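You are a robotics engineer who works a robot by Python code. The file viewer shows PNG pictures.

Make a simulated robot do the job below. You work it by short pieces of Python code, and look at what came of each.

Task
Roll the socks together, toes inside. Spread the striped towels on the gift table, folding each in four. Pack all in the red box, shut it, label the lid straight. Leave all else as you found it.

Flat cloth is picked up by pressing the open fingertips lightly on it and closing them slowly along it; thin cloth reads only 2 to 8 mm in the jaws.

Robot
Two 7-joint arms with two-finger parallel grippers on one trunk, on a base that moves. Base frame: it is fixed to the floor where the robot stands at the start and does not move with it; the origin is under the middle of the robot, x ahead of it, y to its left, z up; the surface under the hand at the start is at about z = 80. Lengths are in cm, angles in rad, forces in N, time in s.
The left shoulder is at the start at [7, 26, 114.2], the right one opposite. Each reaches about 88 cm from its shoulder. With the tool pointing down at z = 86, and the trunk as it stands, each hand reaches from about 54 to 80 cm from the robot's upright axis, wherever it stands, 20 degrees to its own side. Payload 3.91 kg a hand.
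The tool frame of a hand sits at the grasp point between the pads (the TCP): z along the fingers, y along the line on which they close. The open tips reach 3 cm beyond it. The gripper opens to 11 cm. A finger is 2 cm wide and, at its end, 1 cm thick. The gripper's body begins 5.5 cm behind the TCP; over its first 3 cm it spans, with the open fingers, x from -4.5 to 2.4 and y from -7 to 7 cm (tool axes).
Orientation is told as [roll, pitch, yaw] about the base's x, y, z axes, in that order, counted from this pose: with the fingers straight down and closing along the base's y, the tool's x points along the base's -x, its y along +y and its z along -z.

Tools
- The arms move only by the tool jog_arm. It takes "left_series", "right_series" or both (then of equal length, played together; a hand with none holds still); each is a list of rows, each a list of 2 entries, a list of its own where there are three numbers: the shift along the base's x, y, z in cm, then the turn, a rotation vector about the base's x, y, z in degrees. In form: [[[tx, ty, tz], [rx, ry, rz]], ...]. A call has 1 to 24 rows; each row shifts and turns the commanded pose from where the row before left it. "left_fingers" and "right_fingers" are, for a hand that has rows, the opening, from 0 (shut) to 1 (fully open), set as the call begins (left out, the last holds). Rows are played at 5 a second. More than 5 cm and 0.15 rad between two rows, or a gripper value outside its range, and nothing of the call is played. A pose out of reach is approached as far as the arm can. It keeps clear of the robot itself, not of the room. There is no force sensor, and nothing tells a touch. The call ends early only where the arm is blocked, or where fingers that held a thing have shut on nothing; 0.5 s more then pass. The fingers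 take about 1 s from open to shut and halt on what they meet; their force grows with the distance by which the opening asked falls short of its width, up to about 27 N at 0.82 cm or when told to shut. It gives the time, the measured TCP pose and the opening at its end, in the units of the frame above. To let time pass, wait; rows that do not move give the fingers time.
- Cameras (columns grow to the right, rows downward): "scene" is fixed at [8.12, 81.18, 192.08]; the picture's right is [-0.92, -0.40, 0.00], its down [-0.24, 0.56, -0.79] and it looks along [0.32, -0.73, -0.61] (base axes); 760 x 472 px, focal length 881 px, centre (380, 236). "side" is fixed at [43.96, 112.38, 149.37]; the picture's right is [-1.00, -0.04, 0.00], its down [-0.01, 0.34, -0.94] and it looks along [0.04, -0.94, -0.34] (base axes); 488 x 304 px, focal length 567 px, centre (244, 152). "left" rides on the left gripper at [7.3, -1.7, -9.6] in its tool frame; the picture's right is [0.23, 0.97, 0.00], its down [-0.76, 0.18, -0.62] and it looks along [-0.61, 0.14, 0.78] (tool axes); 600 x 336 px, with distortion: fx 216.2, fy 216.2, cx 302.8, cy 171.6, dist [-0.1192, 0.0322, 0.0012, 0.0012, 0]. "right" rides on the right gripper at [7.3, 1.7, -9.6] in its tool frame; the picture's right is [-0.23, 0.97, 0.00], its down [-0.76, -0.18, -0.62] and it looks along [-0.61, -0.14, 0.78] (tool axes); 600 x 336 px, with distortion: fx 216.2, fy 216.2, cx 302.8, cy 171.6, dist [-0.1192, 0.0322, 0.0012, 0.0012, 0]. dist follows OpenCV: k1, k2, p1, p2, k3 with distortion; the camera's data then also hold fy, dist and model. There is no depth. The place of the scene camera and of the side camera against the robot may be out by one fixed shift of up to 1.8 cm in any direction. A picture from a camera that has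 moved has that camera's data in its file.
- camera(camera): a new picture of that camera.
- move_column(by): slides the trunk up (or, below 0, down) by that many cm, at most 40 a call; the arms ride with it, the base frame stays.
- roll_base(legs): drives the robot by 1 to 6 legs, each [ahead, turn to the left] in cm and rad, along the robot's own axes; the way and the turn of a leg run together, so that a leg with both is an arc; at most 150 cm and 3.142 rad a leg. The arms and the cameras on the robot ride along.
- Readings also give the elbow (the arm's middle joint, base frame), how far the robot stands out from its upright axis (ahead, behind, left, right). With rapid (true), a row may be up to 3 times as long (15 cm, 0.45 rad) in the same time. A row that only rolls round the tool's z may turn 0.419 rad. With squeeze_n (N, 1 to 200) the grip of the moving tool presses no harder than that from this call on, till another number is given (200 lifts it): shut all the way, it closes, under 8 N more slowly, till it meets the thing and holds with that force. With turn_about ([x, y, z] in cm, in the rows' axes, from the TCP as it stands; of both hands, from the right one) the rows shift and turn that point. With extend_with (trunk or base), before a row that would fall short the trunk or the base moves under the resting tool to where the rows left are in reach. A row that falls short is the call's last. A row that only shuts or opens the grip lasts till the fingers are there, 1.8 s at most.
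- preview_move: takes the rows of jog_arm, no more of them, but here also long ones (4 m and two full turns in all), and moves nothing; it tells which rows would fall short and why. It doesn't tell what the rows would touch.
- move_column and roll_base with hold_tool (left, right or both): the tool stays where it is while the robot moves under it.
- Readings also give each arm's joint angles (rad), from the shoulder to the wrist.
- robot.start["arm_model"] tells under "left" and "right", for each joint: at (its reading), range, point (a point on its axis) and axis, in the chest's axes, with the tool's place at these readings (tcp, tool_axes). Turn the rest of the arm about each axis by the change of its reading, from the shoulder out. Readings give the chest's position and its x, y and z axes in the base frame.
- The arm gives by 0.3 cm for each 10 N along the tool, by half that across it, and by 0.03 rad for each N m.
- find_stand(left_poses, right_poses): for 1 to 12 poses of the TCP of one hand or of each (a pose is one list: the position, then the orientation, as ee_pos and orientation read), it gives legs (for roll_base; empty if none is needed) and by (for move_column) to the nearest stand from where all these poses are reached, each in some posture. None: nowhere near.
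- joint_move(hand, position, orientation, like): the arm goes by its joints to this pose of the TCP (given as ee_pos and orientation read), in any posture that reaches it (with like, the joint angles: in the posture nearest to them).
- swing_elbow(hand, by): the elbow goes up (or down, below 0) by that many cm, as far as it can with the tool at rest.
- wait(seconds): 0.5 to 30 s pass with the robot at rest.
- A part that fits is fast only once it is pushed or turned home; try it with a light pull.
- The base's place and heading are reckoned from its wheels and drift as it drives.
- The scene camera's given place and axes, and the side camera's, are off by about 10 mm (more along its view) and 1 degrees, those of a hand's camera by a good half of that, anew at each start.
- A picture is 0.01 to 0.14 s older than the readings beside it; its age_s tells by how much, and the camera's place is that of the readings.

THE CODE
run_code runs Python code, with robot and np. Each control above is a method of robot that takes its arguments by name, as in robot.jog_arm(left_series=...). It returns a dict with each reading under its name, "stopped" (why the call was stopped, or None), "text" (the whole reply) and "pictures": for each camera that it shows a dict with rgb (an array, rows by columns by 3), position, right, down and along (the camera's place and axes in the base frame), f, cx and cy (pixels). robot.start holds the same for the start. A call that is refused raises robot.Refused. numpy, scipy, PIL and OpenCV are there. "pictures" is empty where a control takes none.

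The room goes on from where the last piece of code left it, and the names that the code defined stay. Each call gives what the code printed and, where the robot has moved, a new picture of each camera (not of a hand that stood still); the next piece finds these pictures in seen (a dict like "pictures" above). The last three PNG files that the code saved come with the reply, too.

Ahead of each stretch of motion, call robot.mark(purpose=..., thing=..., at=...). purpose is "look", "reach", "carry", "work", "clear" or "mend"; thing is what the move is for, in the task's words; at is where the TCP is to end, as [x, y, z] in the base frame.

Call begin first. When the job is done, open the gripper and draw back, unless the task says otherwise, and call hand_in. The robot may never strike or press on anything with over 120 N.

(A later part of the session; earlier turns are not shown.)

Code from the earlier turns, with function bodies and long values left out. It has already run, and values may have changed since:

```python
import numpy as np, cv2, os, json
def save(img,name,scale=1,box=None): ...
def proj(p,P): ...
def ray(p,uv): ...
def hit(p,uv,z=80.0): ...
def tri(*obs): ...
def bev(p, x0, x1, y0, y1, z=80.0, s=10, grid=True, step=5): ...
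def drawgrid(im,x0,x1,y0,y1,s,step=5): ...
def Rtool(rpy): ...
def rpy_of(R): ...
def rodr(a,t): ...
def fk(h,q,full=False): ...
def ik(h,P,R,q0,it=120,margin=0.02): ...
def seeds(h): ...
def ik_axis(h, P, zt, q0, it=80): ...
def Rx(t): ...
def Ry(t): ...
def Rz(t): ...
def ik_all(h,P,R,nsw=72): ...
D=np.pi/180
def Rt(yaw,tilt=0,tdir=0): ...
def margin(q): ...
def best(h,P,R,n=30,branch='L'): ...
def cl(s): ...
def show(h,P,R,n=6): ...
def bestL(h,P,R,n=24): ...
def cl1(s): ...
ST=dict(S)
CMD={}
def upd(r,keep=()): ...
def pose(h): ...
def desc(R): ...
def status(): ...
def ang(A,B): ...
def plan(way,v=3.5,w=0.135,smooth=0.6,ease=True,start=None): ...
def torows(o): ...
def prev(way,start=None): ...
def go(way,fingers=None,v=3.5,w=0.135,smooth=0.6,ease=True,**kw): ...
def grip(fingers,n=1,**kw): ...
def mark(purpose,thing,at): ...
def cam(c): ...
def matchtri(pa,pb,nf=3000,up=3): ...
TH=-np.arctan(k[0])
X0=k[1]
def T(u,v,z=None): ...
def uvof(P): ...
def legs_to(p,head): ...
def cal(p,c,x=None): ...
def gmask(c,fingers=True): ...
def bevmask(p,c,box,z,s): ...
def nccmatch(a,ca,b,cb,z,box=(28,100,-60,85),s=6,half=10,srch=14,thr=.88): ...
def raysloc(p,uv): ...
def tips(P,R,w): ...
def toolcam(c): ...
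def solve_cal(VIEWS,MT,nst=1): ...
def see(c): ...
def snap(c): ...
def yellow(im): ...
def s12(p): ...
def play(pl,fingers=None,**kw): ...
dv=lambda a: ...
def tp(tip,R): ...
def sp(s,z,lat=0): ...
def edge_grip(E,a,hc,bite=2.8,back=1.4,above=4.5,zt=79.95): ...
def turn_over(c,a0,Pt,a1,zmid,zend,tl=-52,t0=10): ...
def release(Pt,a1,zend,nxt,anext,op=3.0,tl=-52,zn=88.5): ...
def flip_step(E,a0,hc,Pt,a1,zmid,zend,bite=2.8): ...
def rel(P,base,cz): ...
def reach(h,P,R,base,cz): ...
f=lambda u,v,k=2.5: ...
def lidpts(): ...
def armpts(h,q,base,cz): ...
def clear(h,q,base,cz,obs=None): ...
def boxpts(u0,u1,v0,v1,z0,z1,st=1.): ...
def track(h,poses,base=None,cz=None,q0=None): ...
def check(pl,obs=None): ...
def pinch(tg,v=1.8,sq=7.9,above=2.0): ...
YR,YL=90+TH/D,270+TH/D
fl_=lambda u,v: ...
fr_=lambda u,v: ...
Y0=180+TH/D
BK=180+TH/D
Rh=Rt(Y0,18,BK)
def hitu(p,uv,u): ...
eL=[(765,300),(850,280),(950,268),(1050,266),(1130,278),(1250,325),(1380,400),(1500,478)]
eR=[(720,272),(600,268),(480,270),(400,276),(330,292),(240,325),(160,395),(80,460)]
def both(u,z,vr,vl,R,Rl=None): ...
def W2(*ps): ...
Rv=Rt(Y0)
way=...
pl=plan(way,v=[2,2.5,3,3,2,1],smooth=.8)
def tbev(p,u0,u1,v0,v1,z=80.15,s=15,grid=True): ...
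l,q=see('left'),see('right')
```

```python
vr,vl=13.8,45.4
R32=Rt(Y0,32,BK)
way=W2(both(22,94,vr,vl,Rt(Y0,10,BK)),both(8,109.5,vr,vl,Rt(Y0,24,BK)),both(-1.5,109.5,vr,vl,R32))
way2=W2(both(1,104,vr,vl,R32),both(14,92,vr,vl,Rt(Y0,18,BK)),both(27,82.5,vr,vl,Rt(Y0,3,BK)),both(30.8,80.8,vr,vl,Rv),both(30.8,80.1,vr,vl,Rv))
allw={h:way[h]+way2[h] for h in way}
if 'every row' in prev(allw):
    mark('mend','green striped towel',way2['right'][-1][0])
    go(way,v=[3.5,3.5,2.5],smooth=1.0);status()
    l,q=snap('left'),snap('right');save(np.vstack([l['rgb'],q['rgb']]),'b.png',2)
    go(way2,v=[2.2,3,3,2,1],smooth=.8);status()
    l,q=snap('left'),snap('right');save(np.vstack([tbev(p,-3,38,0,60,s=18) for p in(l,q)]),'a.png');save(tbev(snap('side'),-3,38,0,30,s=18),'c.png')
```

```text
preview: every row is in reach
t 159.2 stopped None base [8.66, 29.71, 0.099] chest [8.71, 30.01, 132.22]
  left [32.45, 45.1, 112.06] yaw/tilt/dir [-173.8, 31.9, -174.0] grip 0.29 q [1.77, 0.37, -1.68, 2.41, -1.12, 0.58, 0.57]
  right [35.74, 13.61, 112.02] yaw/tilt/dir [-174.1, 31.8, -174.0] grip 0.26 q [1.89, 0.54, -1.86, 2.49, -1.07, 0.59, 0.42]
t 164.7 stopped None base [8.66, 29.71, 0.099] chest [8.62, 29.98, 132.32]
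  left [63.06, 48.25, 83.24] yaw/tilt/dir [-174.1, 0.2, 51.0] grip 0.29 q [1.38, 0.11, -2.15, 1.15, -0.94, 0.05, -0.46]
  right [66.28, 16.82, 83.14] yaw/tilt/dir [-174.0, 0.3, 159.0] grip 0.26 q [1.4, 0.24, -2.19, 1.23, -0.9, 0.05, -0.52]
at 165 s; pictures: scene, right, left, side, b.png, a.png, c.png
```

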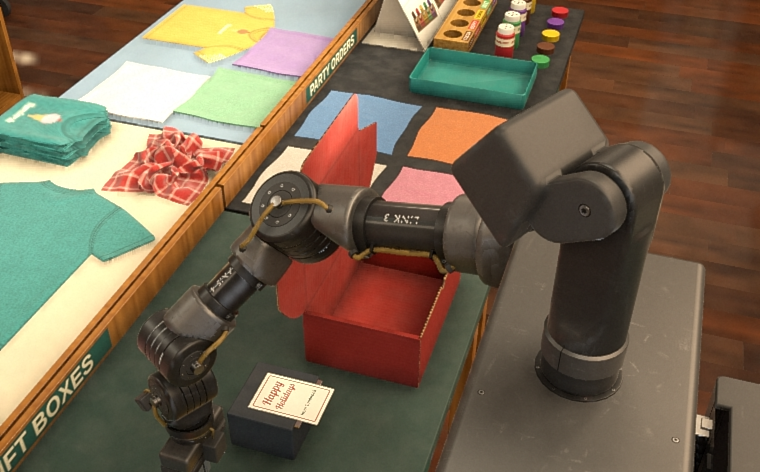

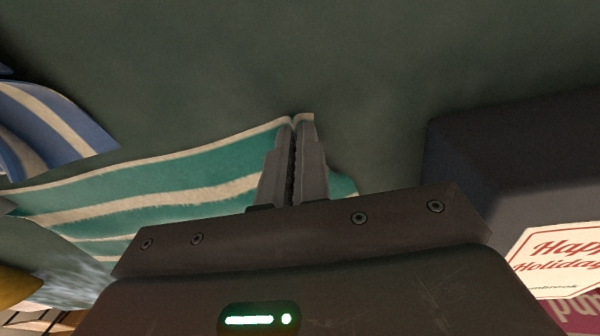

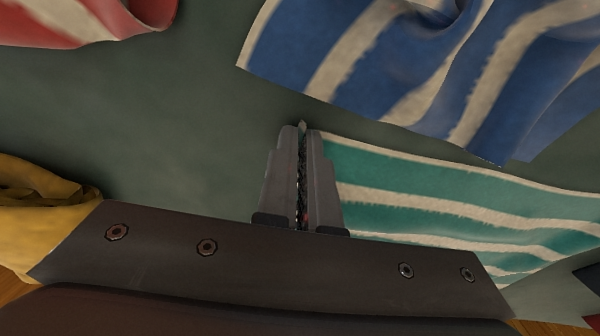

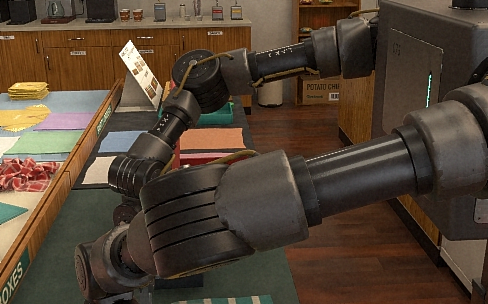

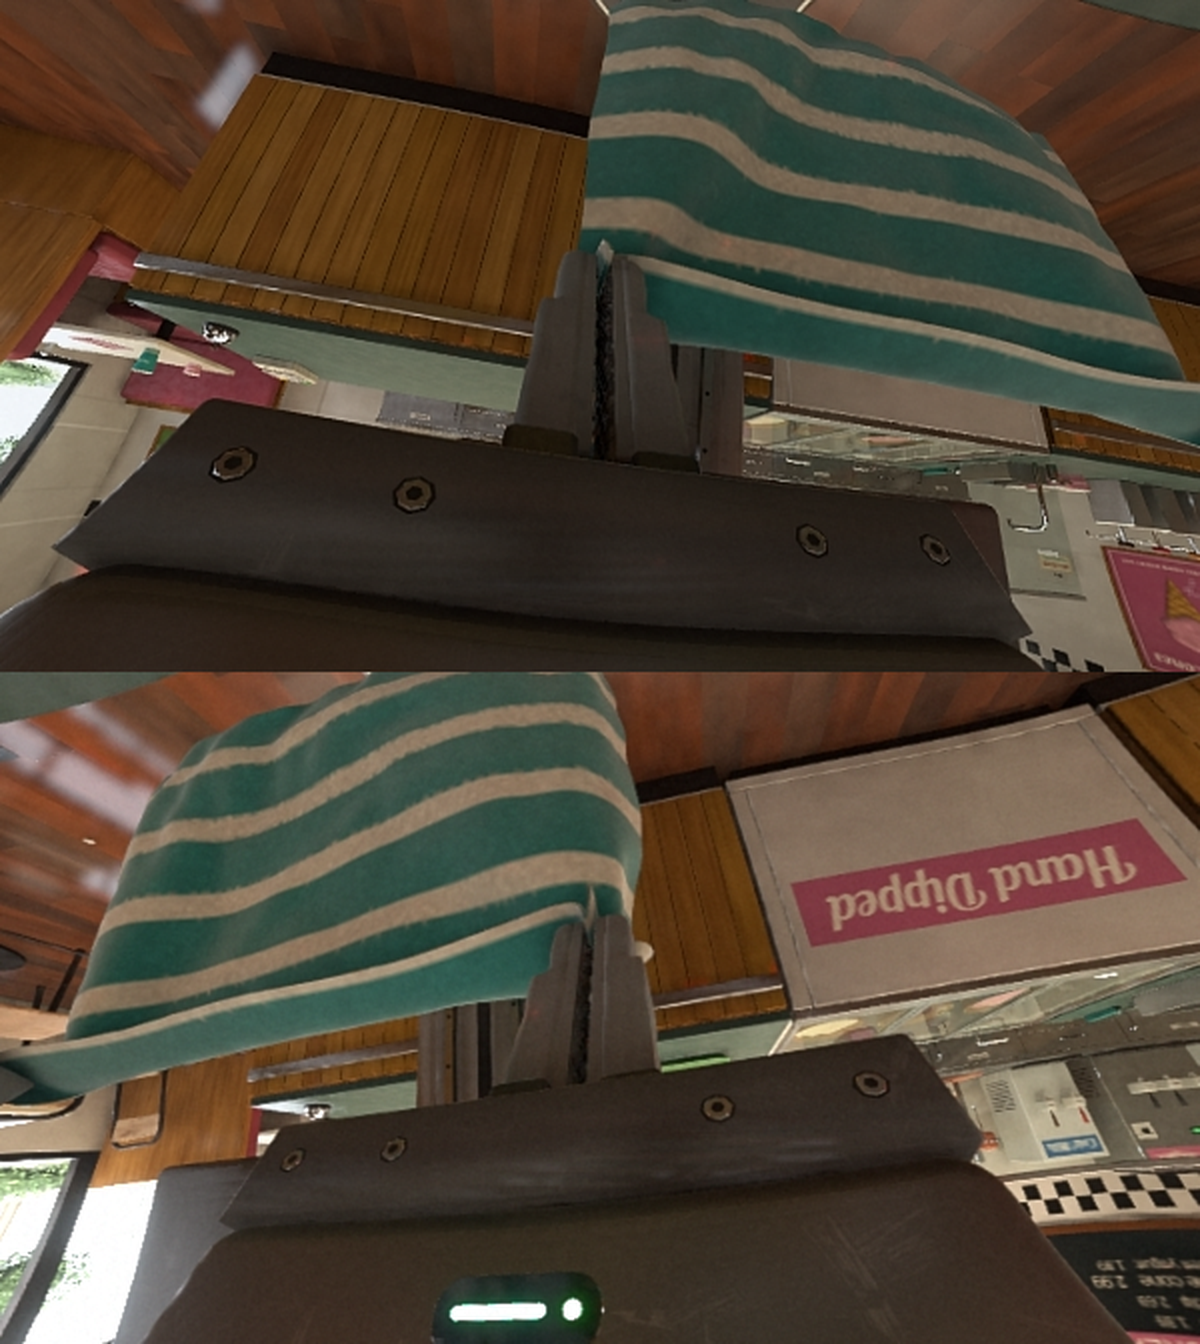

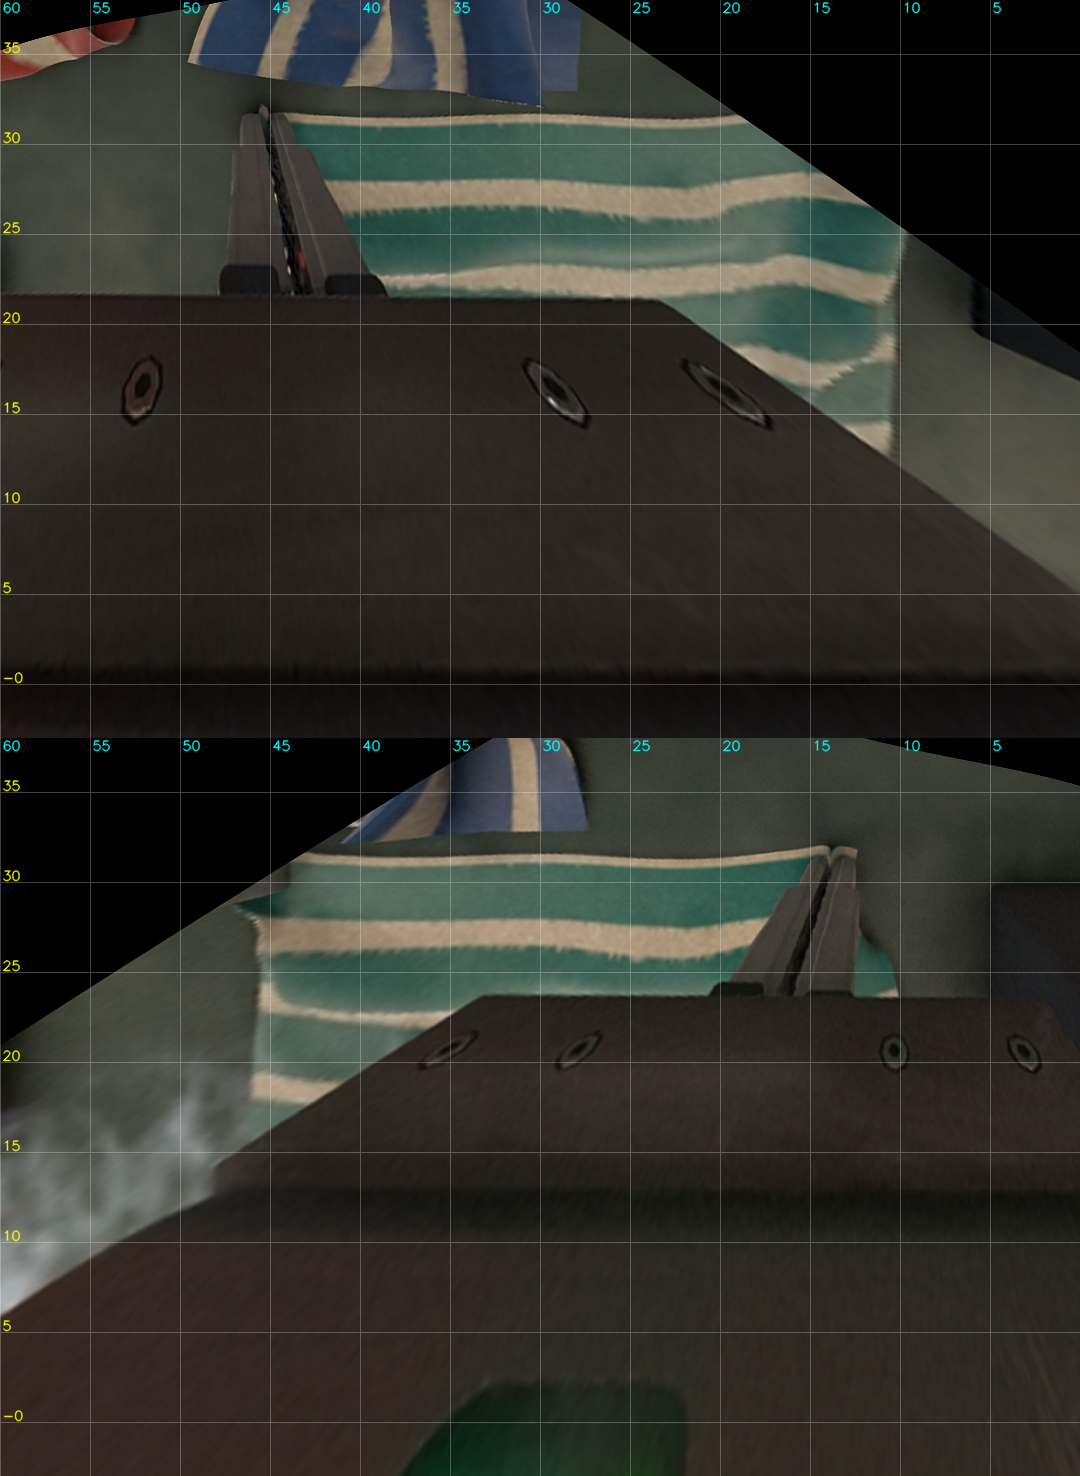

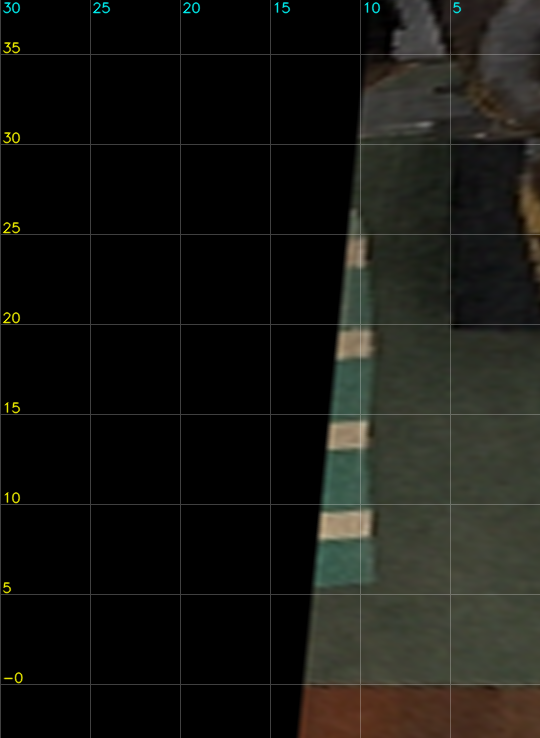

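```python
mark('clear','green striped towel',T(30,14,96))
go(W2(both(31.3,80.5,vr,vl,Rv),both(31.7,80.1,vr,vl,Rv)),v=.8,smooth=.2,ease=False)
go(W2(both(31.7,80.08,vr-1.3,vl+1.0,Rv)),fingers={'left':2.8,'right':3.0},v=.7,smooth=.2)
way=W2(both(31.7,83,vr-1.3,vl+1.0,Rv),both(30,94,16,42,Rt(135),Rt(237)),both(29,94,15,43,Rt(YR),Rt(YL)))
pl=plan(way,v=[2,4,4],w=.145);check(pl);play(pl);status()
l,q=snap('left'),snap('right');save(np.vstack([tbev(p,-3,38,0,60,s=18) for p in(l,q)]),'a.png')
```

```text
right rows 14 hand clearance 1.9 arm axis clearance 9.8 ik ok True
left rows 14 hand clearance 33.2 arm axis clearance 42.2 ik ok True
t 169.9 stopped None base [8.66, 29.71, 0.099] chest [8.75, 30.02, 132.32]
  left [61.54, 45.76, 96.99] yaw/tilt/dir [-83.8, 0.1, -174.0] grip 2.78 q [1.58, 0.19, -1.92, 1.48, -1.22, 0.04, 1.31]
  right [64.42, 17.85, 96.89] yaw/tilt/dir [95.8, 0.2, -39.0] grip 2.96 q [1.56, 0.38, -1.88, 1.57, -1.26, -0.01, 1.19]
at 170 s; pictures: scene, right, left, side, a.png
```

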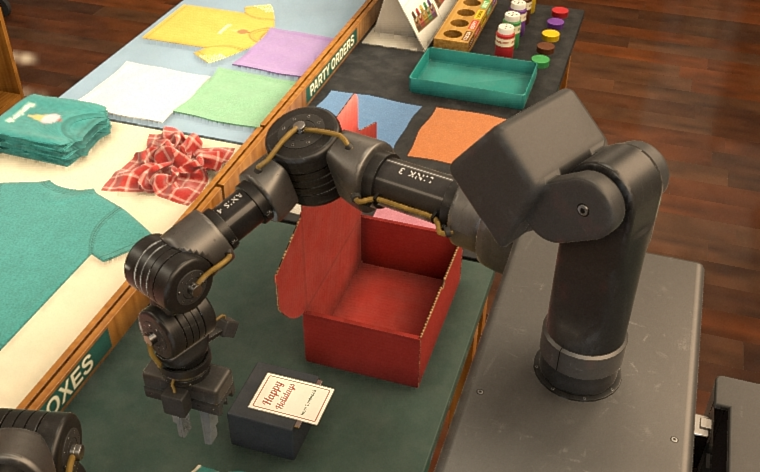

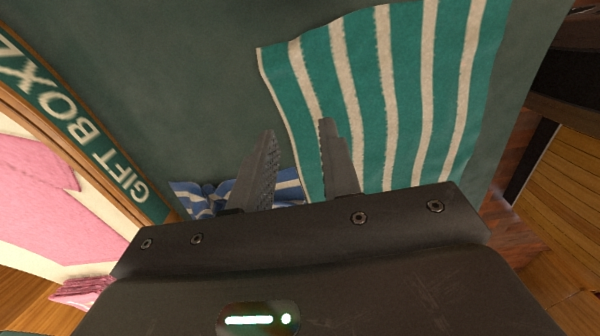

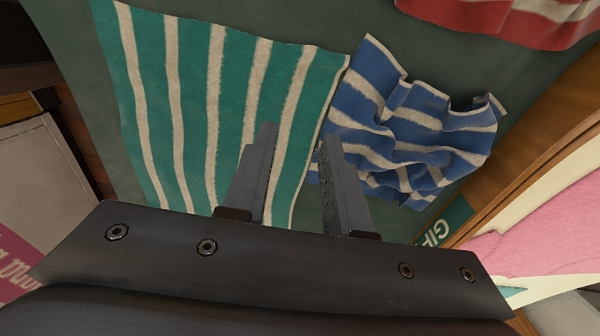

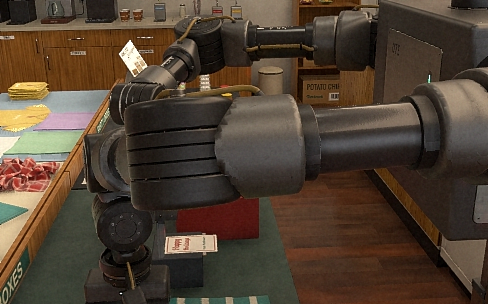

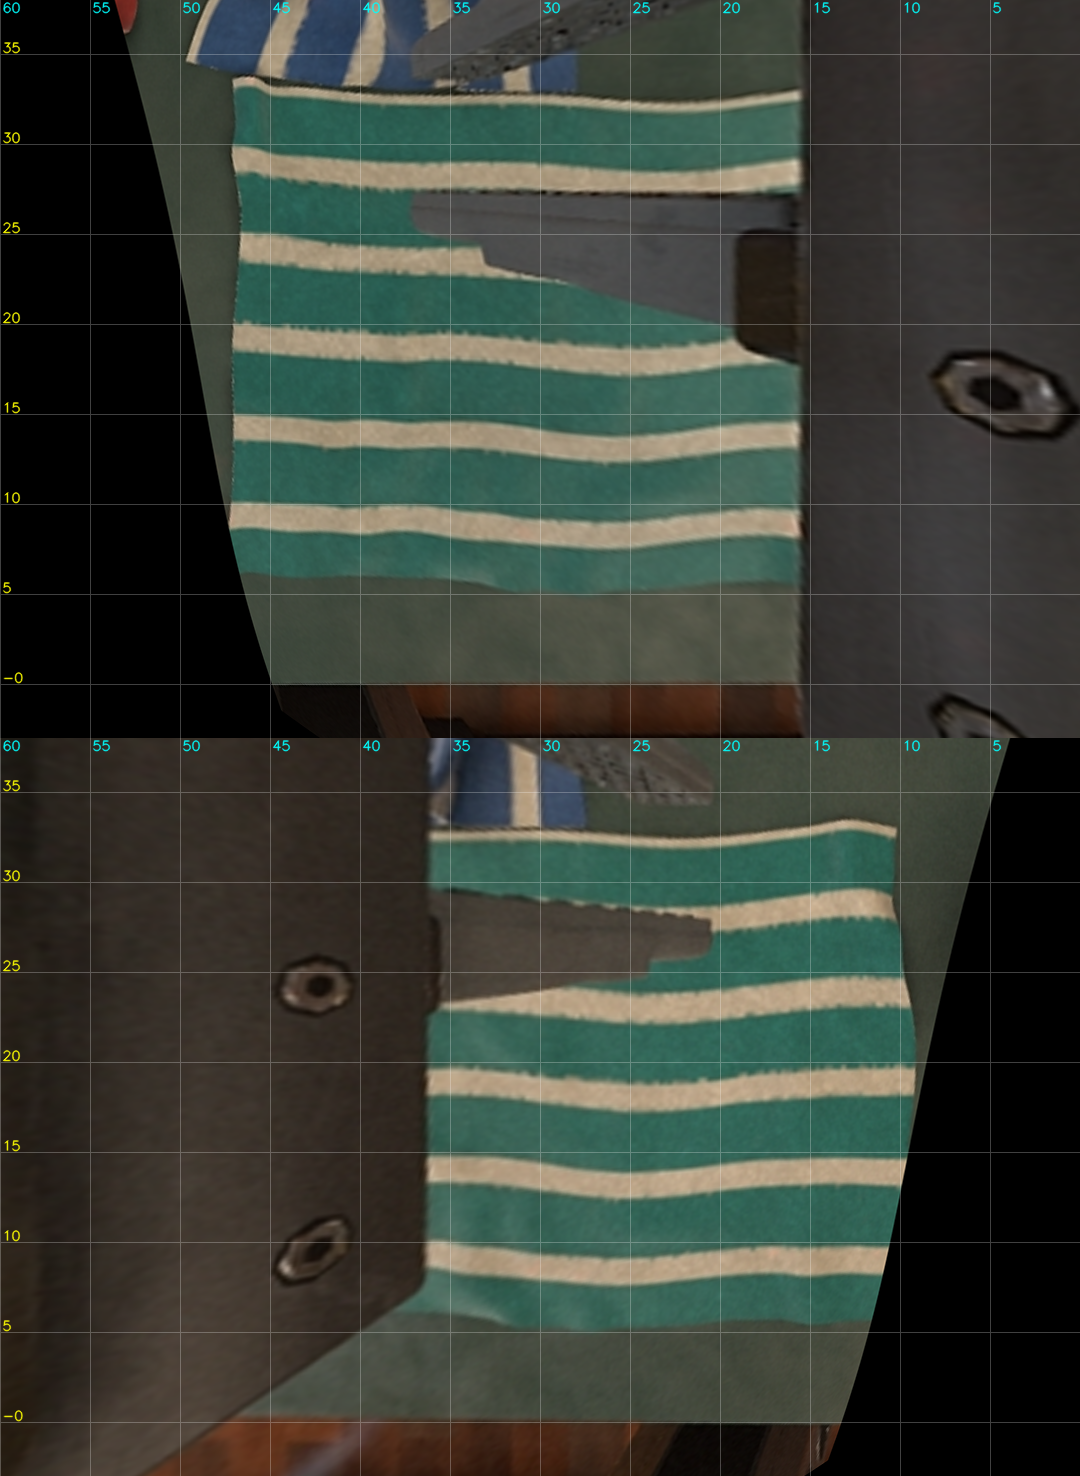

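```python
GREEN_FLAT=(l,q)
ZC=79.98   # commanded tip height for a light press on one layer
def corner_pinch(tg,op=3.0,sq=7.9,n=11,pre=None):
    "tg: {hand:(xy,R,ztip,shift xy while closing)}"
    way={h:(pre[h] if pre else [])+[tp([*xy,z+2.2],R),tp([*xy,z],R)] for h,(xy,R,z,sh) in tg.items()}
    k=len(next(iter(way.values())))
    go(way,fingers={h:op for h in tg},v=[3.8]*(k-1)+[1.6],smooth=.5,w=.145);print('press',{h:(pose(h)[0]-CMD[h][0]).round(2).tolist() for h in tg})
    pl={h:[(CMD[h][0]+np.r_[np.array(sh)*min(1,i/n),0],CMD[h][1]) for i in range(n+1)] for h,(xy,R,z,sh) in tg.items()}
    t0=ST['t'];play(pl,{h:0 for h in tg},squeeze_n=sq)
    print('grip',{h:ST[h+'_grip_width'] for h in tg},'press',{h:(pose(h)[0]-CMD[h][0]).round(2).tolist() for h in tg},'dt',ST['t']-t0)
    save(np.hstack([cam(h)['rgb'][20:240,170:430] for h in ('left','right') if h in tg]),'a.png',3)
U=dv(TH/D);V=dv(90+TH/D);FW=TH/D
vr,vl=11.9,45.6
for tl in (15,25,35): prev(W2(both(20,91,vr,vl,Rt(YR,10,FW),Rt(YL,10,FW)),both(9,80.8,vr,vl,Rt(YR,tl,FW),Rt(YL,tl,FW))))
mark('reach','green striped towel',T(31.2,11.9,83))
corner_pinch({'left':(T(31.3,vl),Rt(YL),ZC,-1.4*U),'right':(T(31.15,vr),Rt(YR),ZC,-1.4*U)})
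```

```text
preview: every row is in reach
preview: every row is in reach
preview: left hand would fall short: row 2 (row 2: joint 3, 5 at its end (1 is at the shoulder); short by 3.0 cm and 0.087 rad; another posture of the arm reaches the last pose; with extend_with the robot looks for a place from which the rows are in reach)
right hand would fall short: row 2 (row 2: joint 3, 5 at its end (1 is at the shoulder); short by 3.0 cm and 0.087 rad; another posture of the arm reaches the last pose; with extend_with the robot looks for a place from which the rows are in reach)
press {'left': [-0.03, -0.14, 0.2], 'right': [-0.1, -0.1, 0.14]}
grip {'left': 0.17, 'right': 0.2} press {'left': [-0.03, -0.2, 0.2], 'right': [-0.02, 0.05, 0.15]} dt 2.5
at 174 s; pictures: scene, right, left, side, a.png
```

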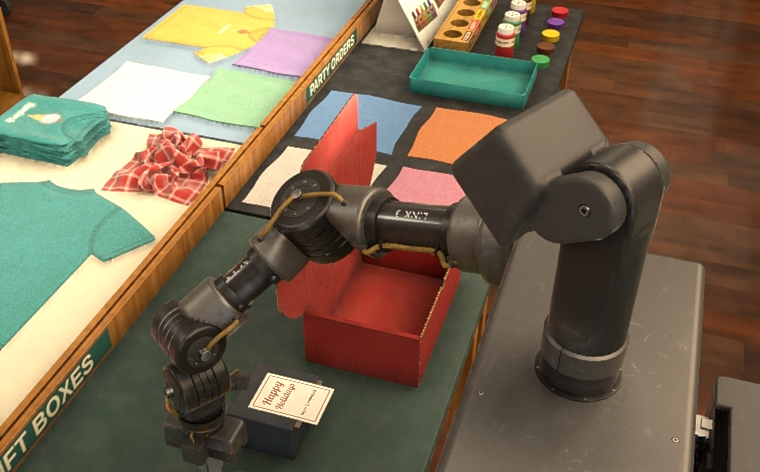

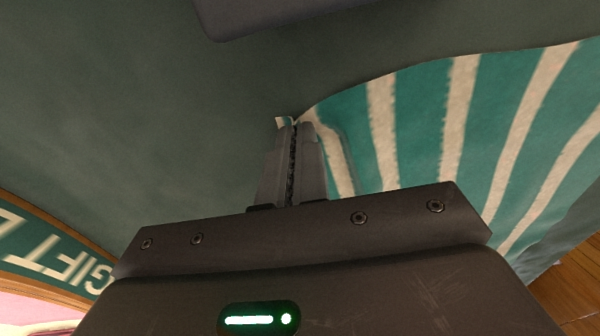

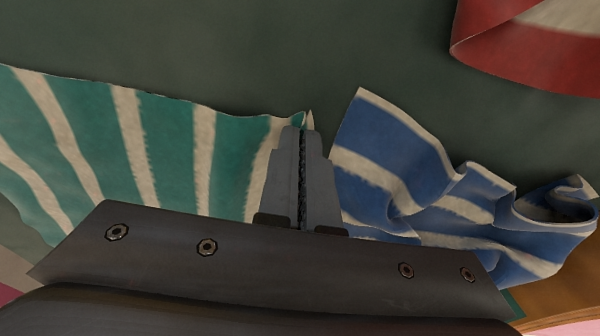

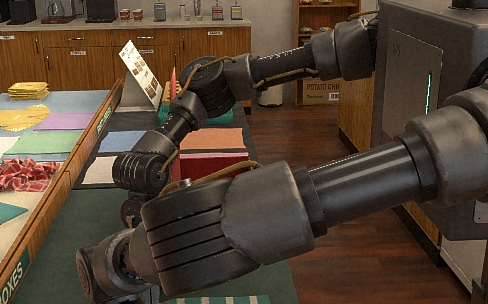

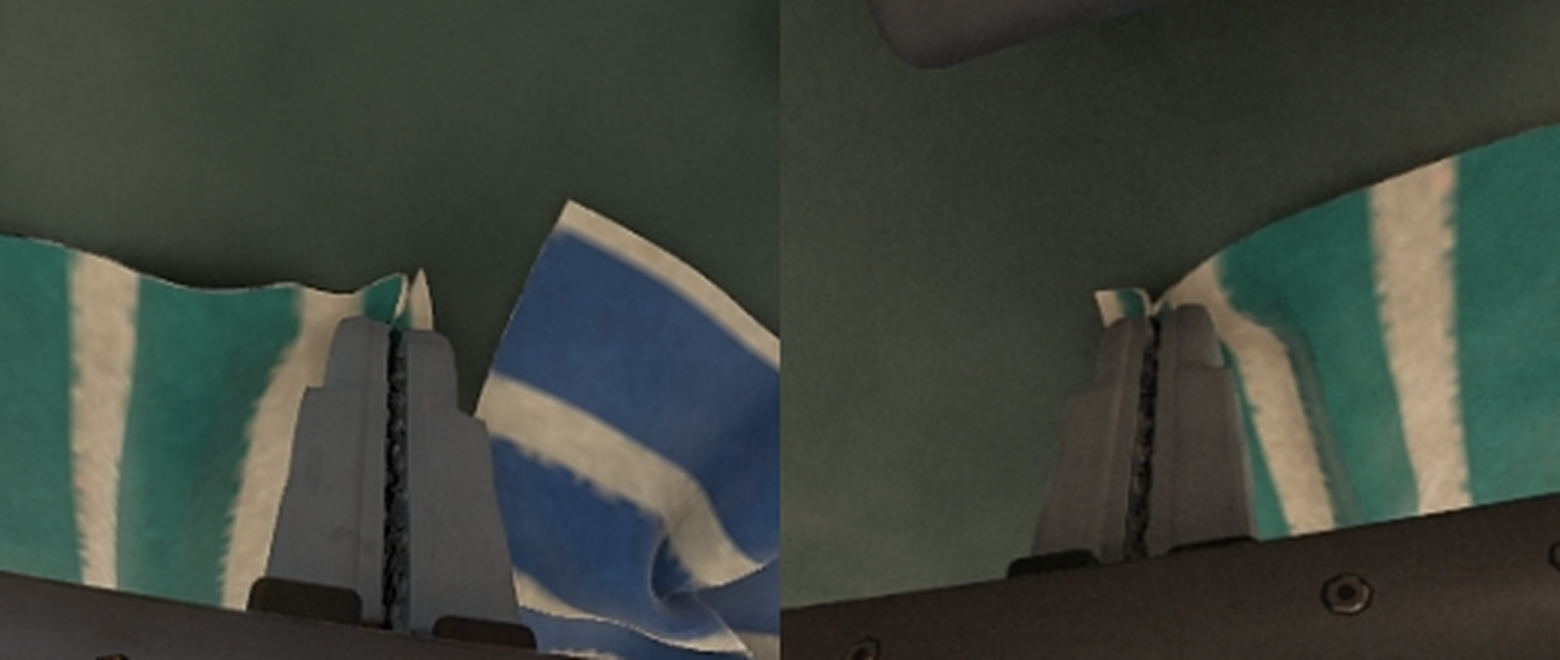

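```python
def RR(tl): return Rt(YR,tl,FW),Rt(YL,tl,FW)
mark('work','green striped towel',T(9,11,84))
go(W2(both(28.3,83,vr-.1,vl+.1,*RR(2)),both(25,87.5,vr-.3,vl+.1,*RR(7)),both(19.5,90.3,vr-.5,vl+.1,*RR(14))),fingers={'left':0,'right':0},v=[1.6,2.4,2.4],squeeze_n=25);status()
l,q=snap('left'),snap('right');save(np.vstack([tbev(p,-3,38,0,60,s=18) for p in(l,q)]),'a.png')
```

```text
t 176.9 stopped None base [8.66, 29.71, 0.099] chest [8.74, 29.98, 132.2]
  left [51.13, 47.28, 93.22] yaw/tilt/dir [-83.8, 14.0, 5.0] grip 0.17 q [1.5, 0.28, -2.01, 2.05, -1.23, -0.5, 1.75]
  right [54.56, 13.33, 93.21] yaw/tilt/dir [96.0, 14.1, 9.0] grip 0.2 q [1.47, 0.55, -1.98, 2.13, -1.19, -0.56, 1.52]
at 177 s; pictures: scene, right, left, side, a.png
```

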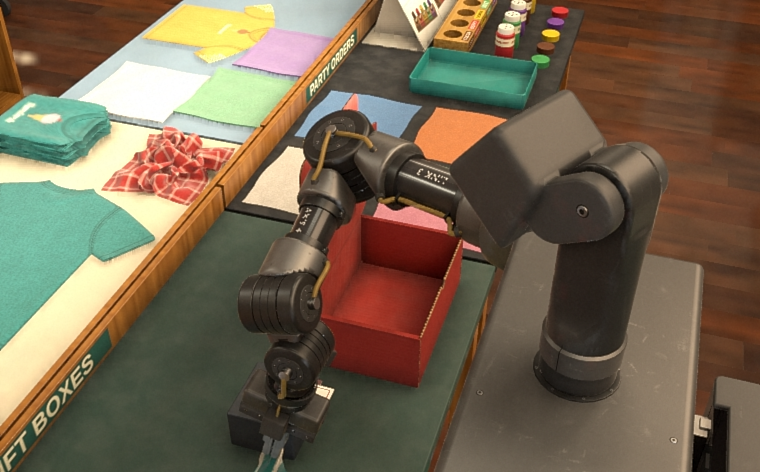

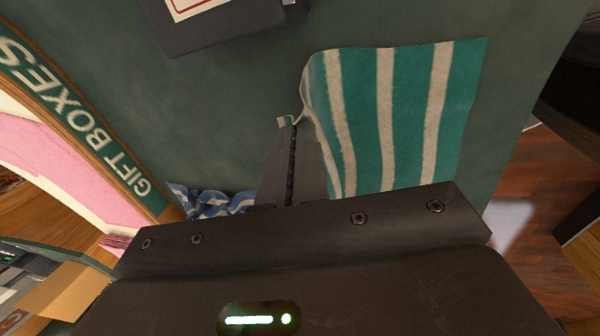

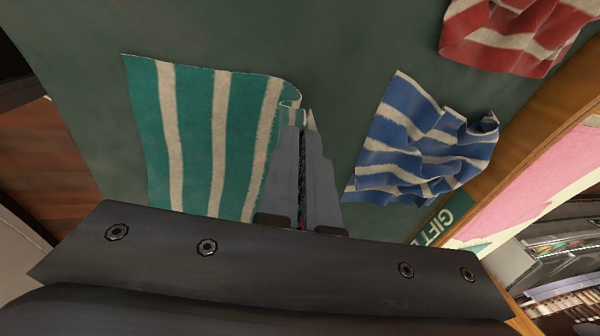

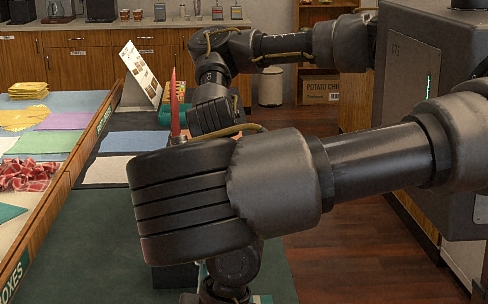

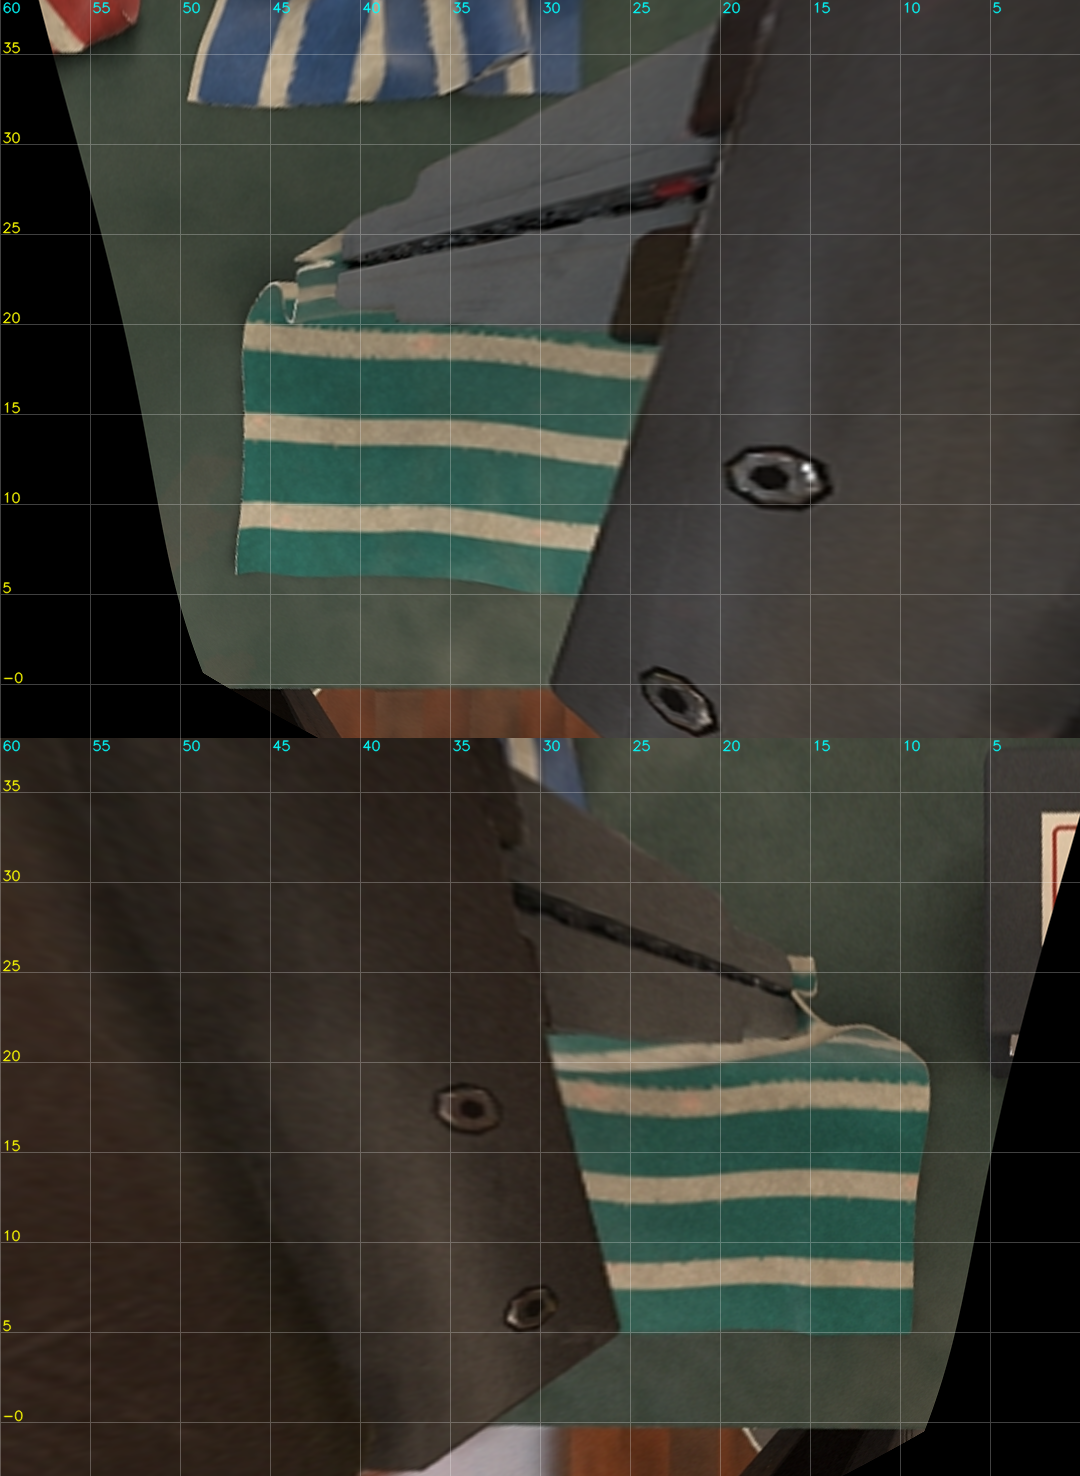

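```python
def pair(ur,vr,ul,vl,z,Rr,Rl): return tp(T(ur,vr,z),Rr),tp(T(ul,vl,z),Rl)
ur,ul,vr,vl=8.2,9.3,11.0,45.4
go(W2(pair(ur+4.5,vr+.1,ul+4.5,vl,86.3,*RR(20)),pair(ur,vr,ul,vl,81.4,*RR(25))),v=[2.4,1.8]);
a=np.hstack([cam(h)['rgb'][20:240,170:430] for h in ('left','right')]);save(a,'b.png',3)
mark('clear','green striped towel',T(10,30,96))
way=W2(pair(ur-.8,vr,ul-.8,vl,81.9,*RR(25)),pair(ur-3.5,vr,ul-3.5,vl,83.5,*RR(22)),pair(ur-1,vr+2,ul-1,vl+1,90,Rt(110,8,FW),Rt(262,8,FW)),pair(13,19,13,46,96,Rt(140),Rt(232)))
if 'every row' in prev(way):
    go(way,fingers={'left':3,'right':3},v=[.45,2,3.5,3.5],w=.145);status()
    l,q=snap('left'),snap('right');save(np.vstack([tbev(p,-3,30,0,60,z=80.4,s=20) for p in(l,q)]),'a.png')
```

```text
preview: right hand would fall short: row 2 (row 2: joint 3, 5 at its end (1 is at the shoulder); short by 2.2 cm and 0.035 rad; another posture of the arm reaches the last pose; with extend_with the robot looks for a place from which the rows are in reach)
at 179 s; pictures: scene, right, left, side, b.png
```

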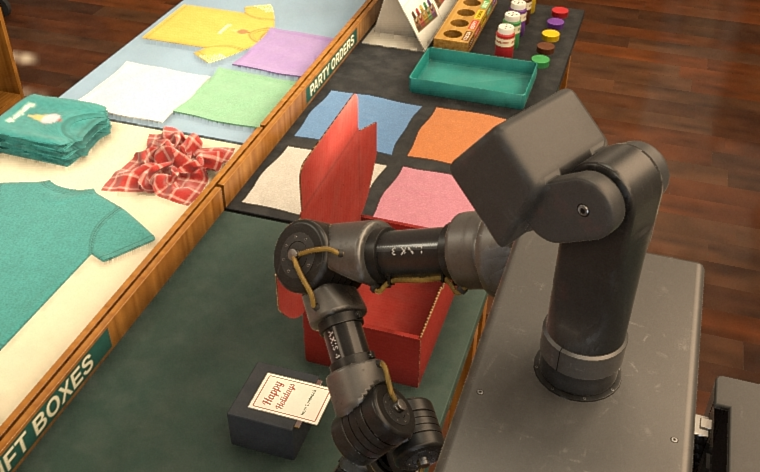

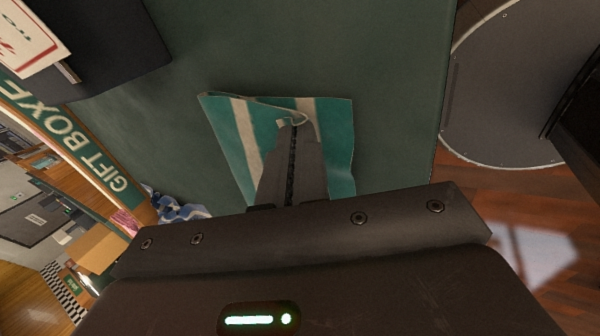

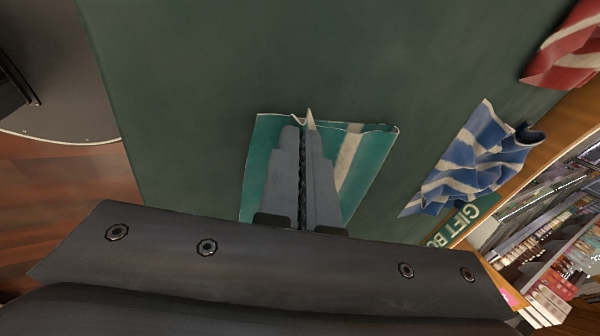

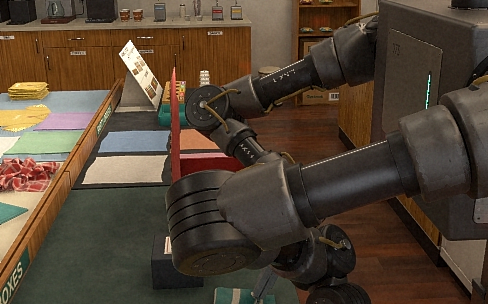

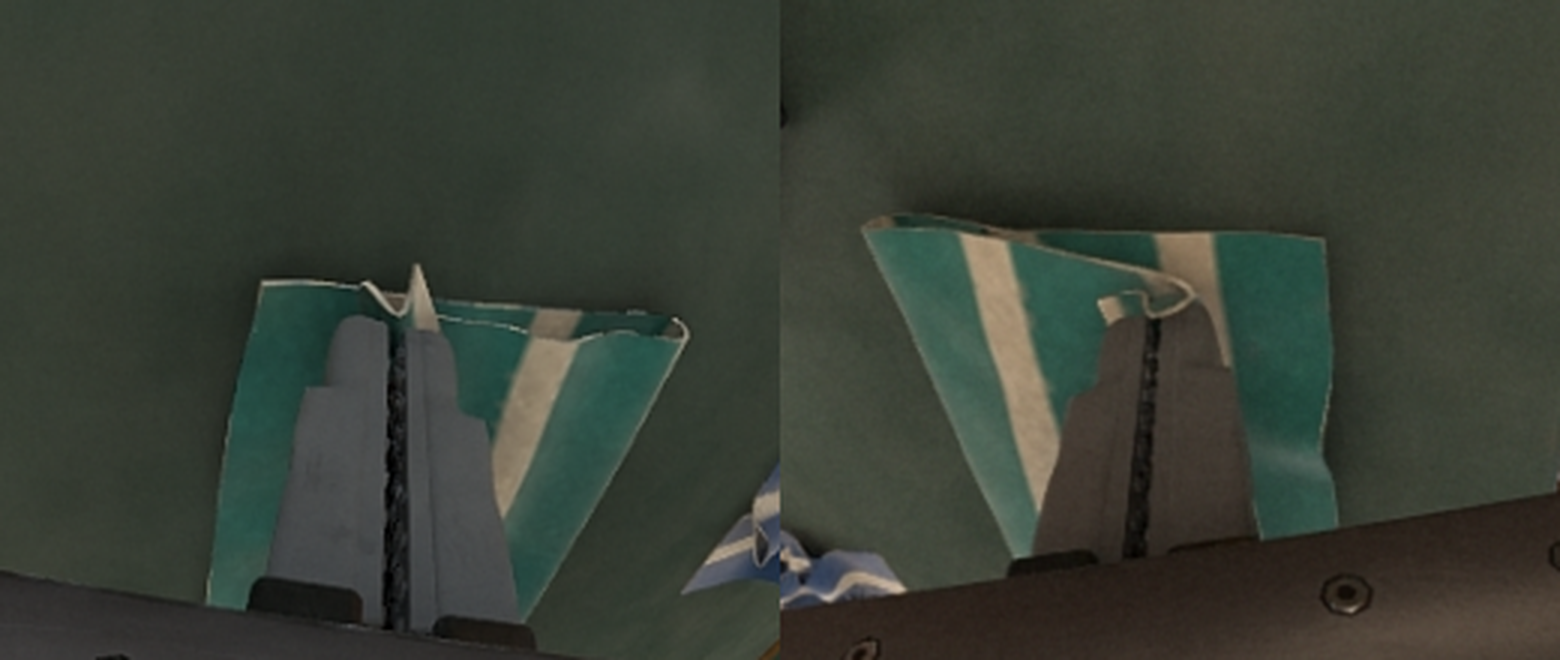

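```python
l,q=see('left'),see('right');status()
save(np.vstack([tbev(p,-3,24,0,56,z=80.15,s=24) for p in(l,q)]),'a.png')
cl_=lambda u,v:(170+u/3-.5,20+v/3-.5)
print(uvof(hit(l,cl_(262,281),80.15)),uvof(hit(q,cl_(1325-780,238),80.15)),'fold',uvof(hit(l,cl_(688,332),80.7)),uvof(hit(q,cl_(863-780,230),80.7)))
```

```text
t 179.3 stopped None base [8.66, 29.71, 0.099] chest [8.71, 29.99, 132.3]
  left [40.4, 45.85, 84.14] yaw/tilt/dir [-83.8, 24.8, 5.0] grip 0.17 q [1.28, -0.09, -2.44, 2.13, -1.37, -1.0, 2.46]
  right [42.71, 11.75, 84.15] yaw/tilt/dir [96.4, 25.3, 7.0] grip 0.17 q [1.21, 0.26, -2.4, 2.25, -1.38, -1.23, 2.22]
[ 6.66296047 46.5744577  80.15      ] [ 4.24227657  9.289076   80.15      ] fold [19.41409527 45.56083163 80.7       ] [17.39624938  8.01274704 80.7       ]
at 179 s; pictures: a.png
```

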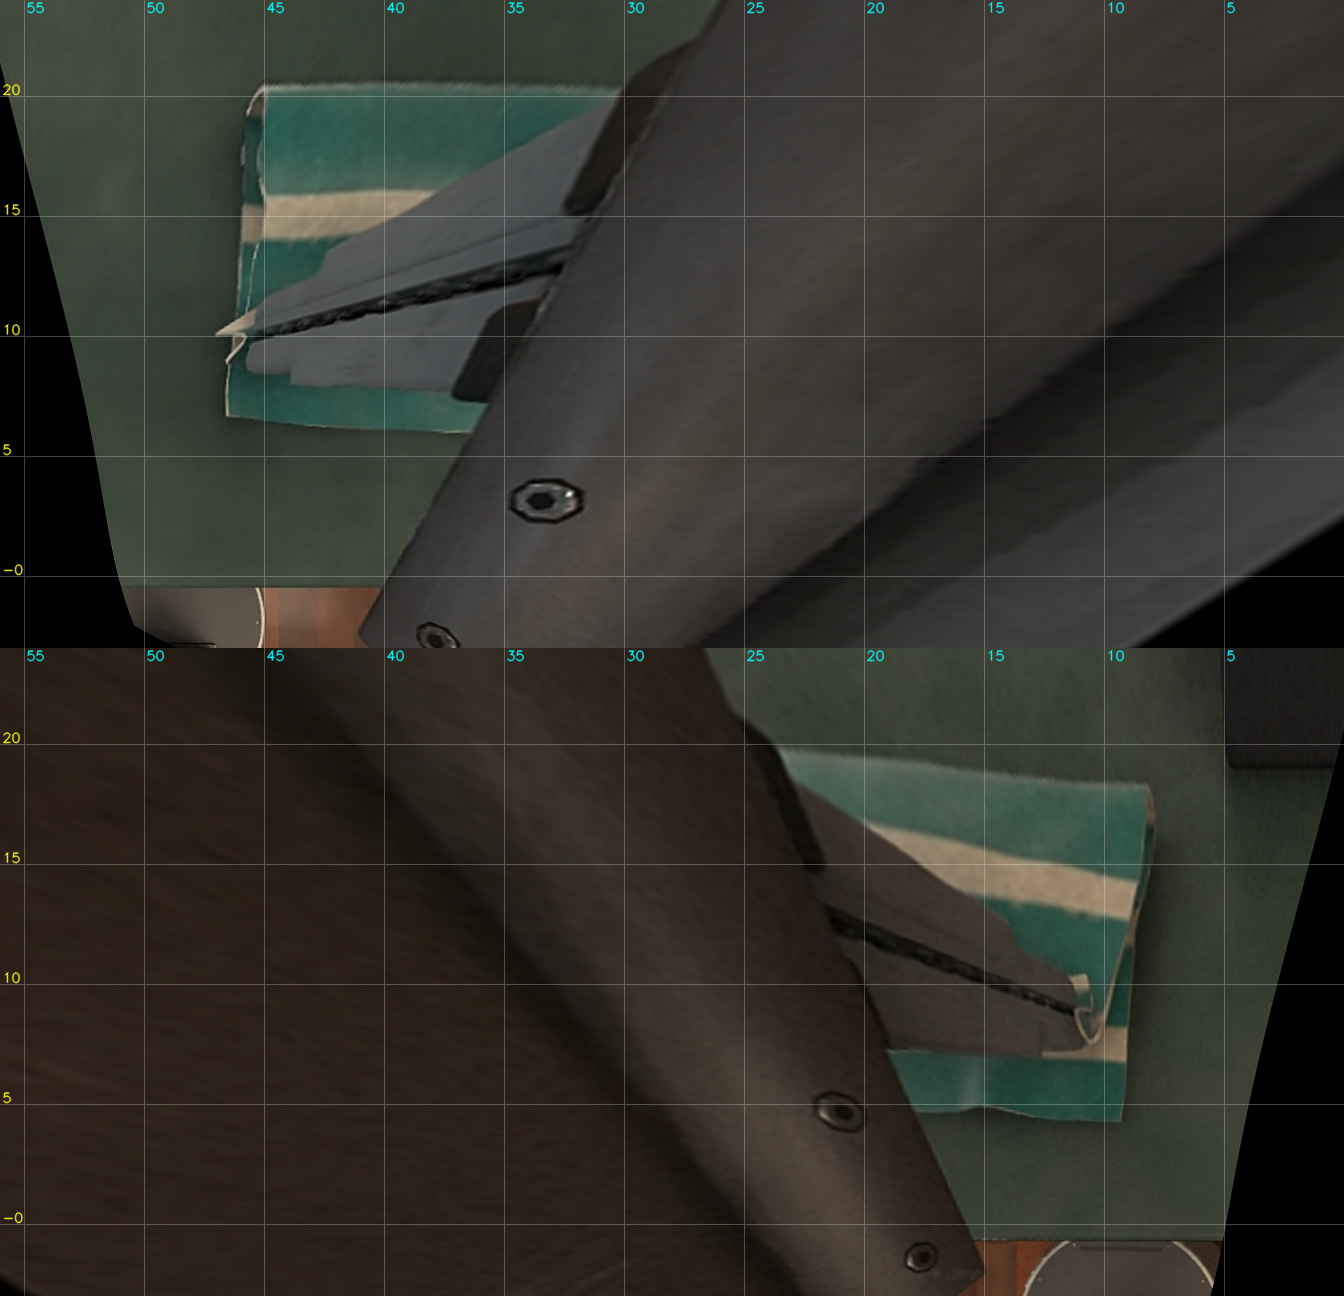

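```python
ur,ul=8.5,10.3
way0=W2(pair(ur,vr,ul,vl-.1,81.5,*RR(24)))
way=W2(pair(ur-.8,vr,ul-.8,vl,81.7,*RR(20)),pair(ur-3.8,vr,ul-3.8,vl,82.6,*RR(12)),pair(ur-2,vr+2,ul-2,vl+1,89,Rt(112,3,FW),Rt(260,3,FW)),pair(13,19,13,46,96,Rt(140),Rt(232)))
if 'every row' in prev({h:way0[h]+way[h] for h in way}):
    go(way0,v=.7,ease=False)
    go(way,fingers={'left':3,'right':3},v=[.45,1.8,3.5,3.5],w=.145);status()
    l,q=snap('left'),snap('right');save(np.vstack([tbev(p,-3,27,0,60,z=80.4,s=22) for p in(l,q)]),'a.png')
```

```text
preview: every row is in reach
t 182.7 stopped None base [8.66, 29.71, 0.099] chest [8.73, 29.96, 132.1]
  left [45.32, 47.04, 99.0] yaw/tilt/dir [-127.9, 0.1, -128.0] grip 2.99 q [1.73, 0.26, -2.08, 2.21, -1.09, -0.14, 1.12]
  right [48.02, 20.18, 98.88] yaw/tilt/dir [140.2, 0.2, 95.0] grip 2.99 q [1.68, 0.3, -2.01, 2.22, -1.18, -0.16, 1.09]
at 183 s; pictures: scene, right, left, side, a.png
```

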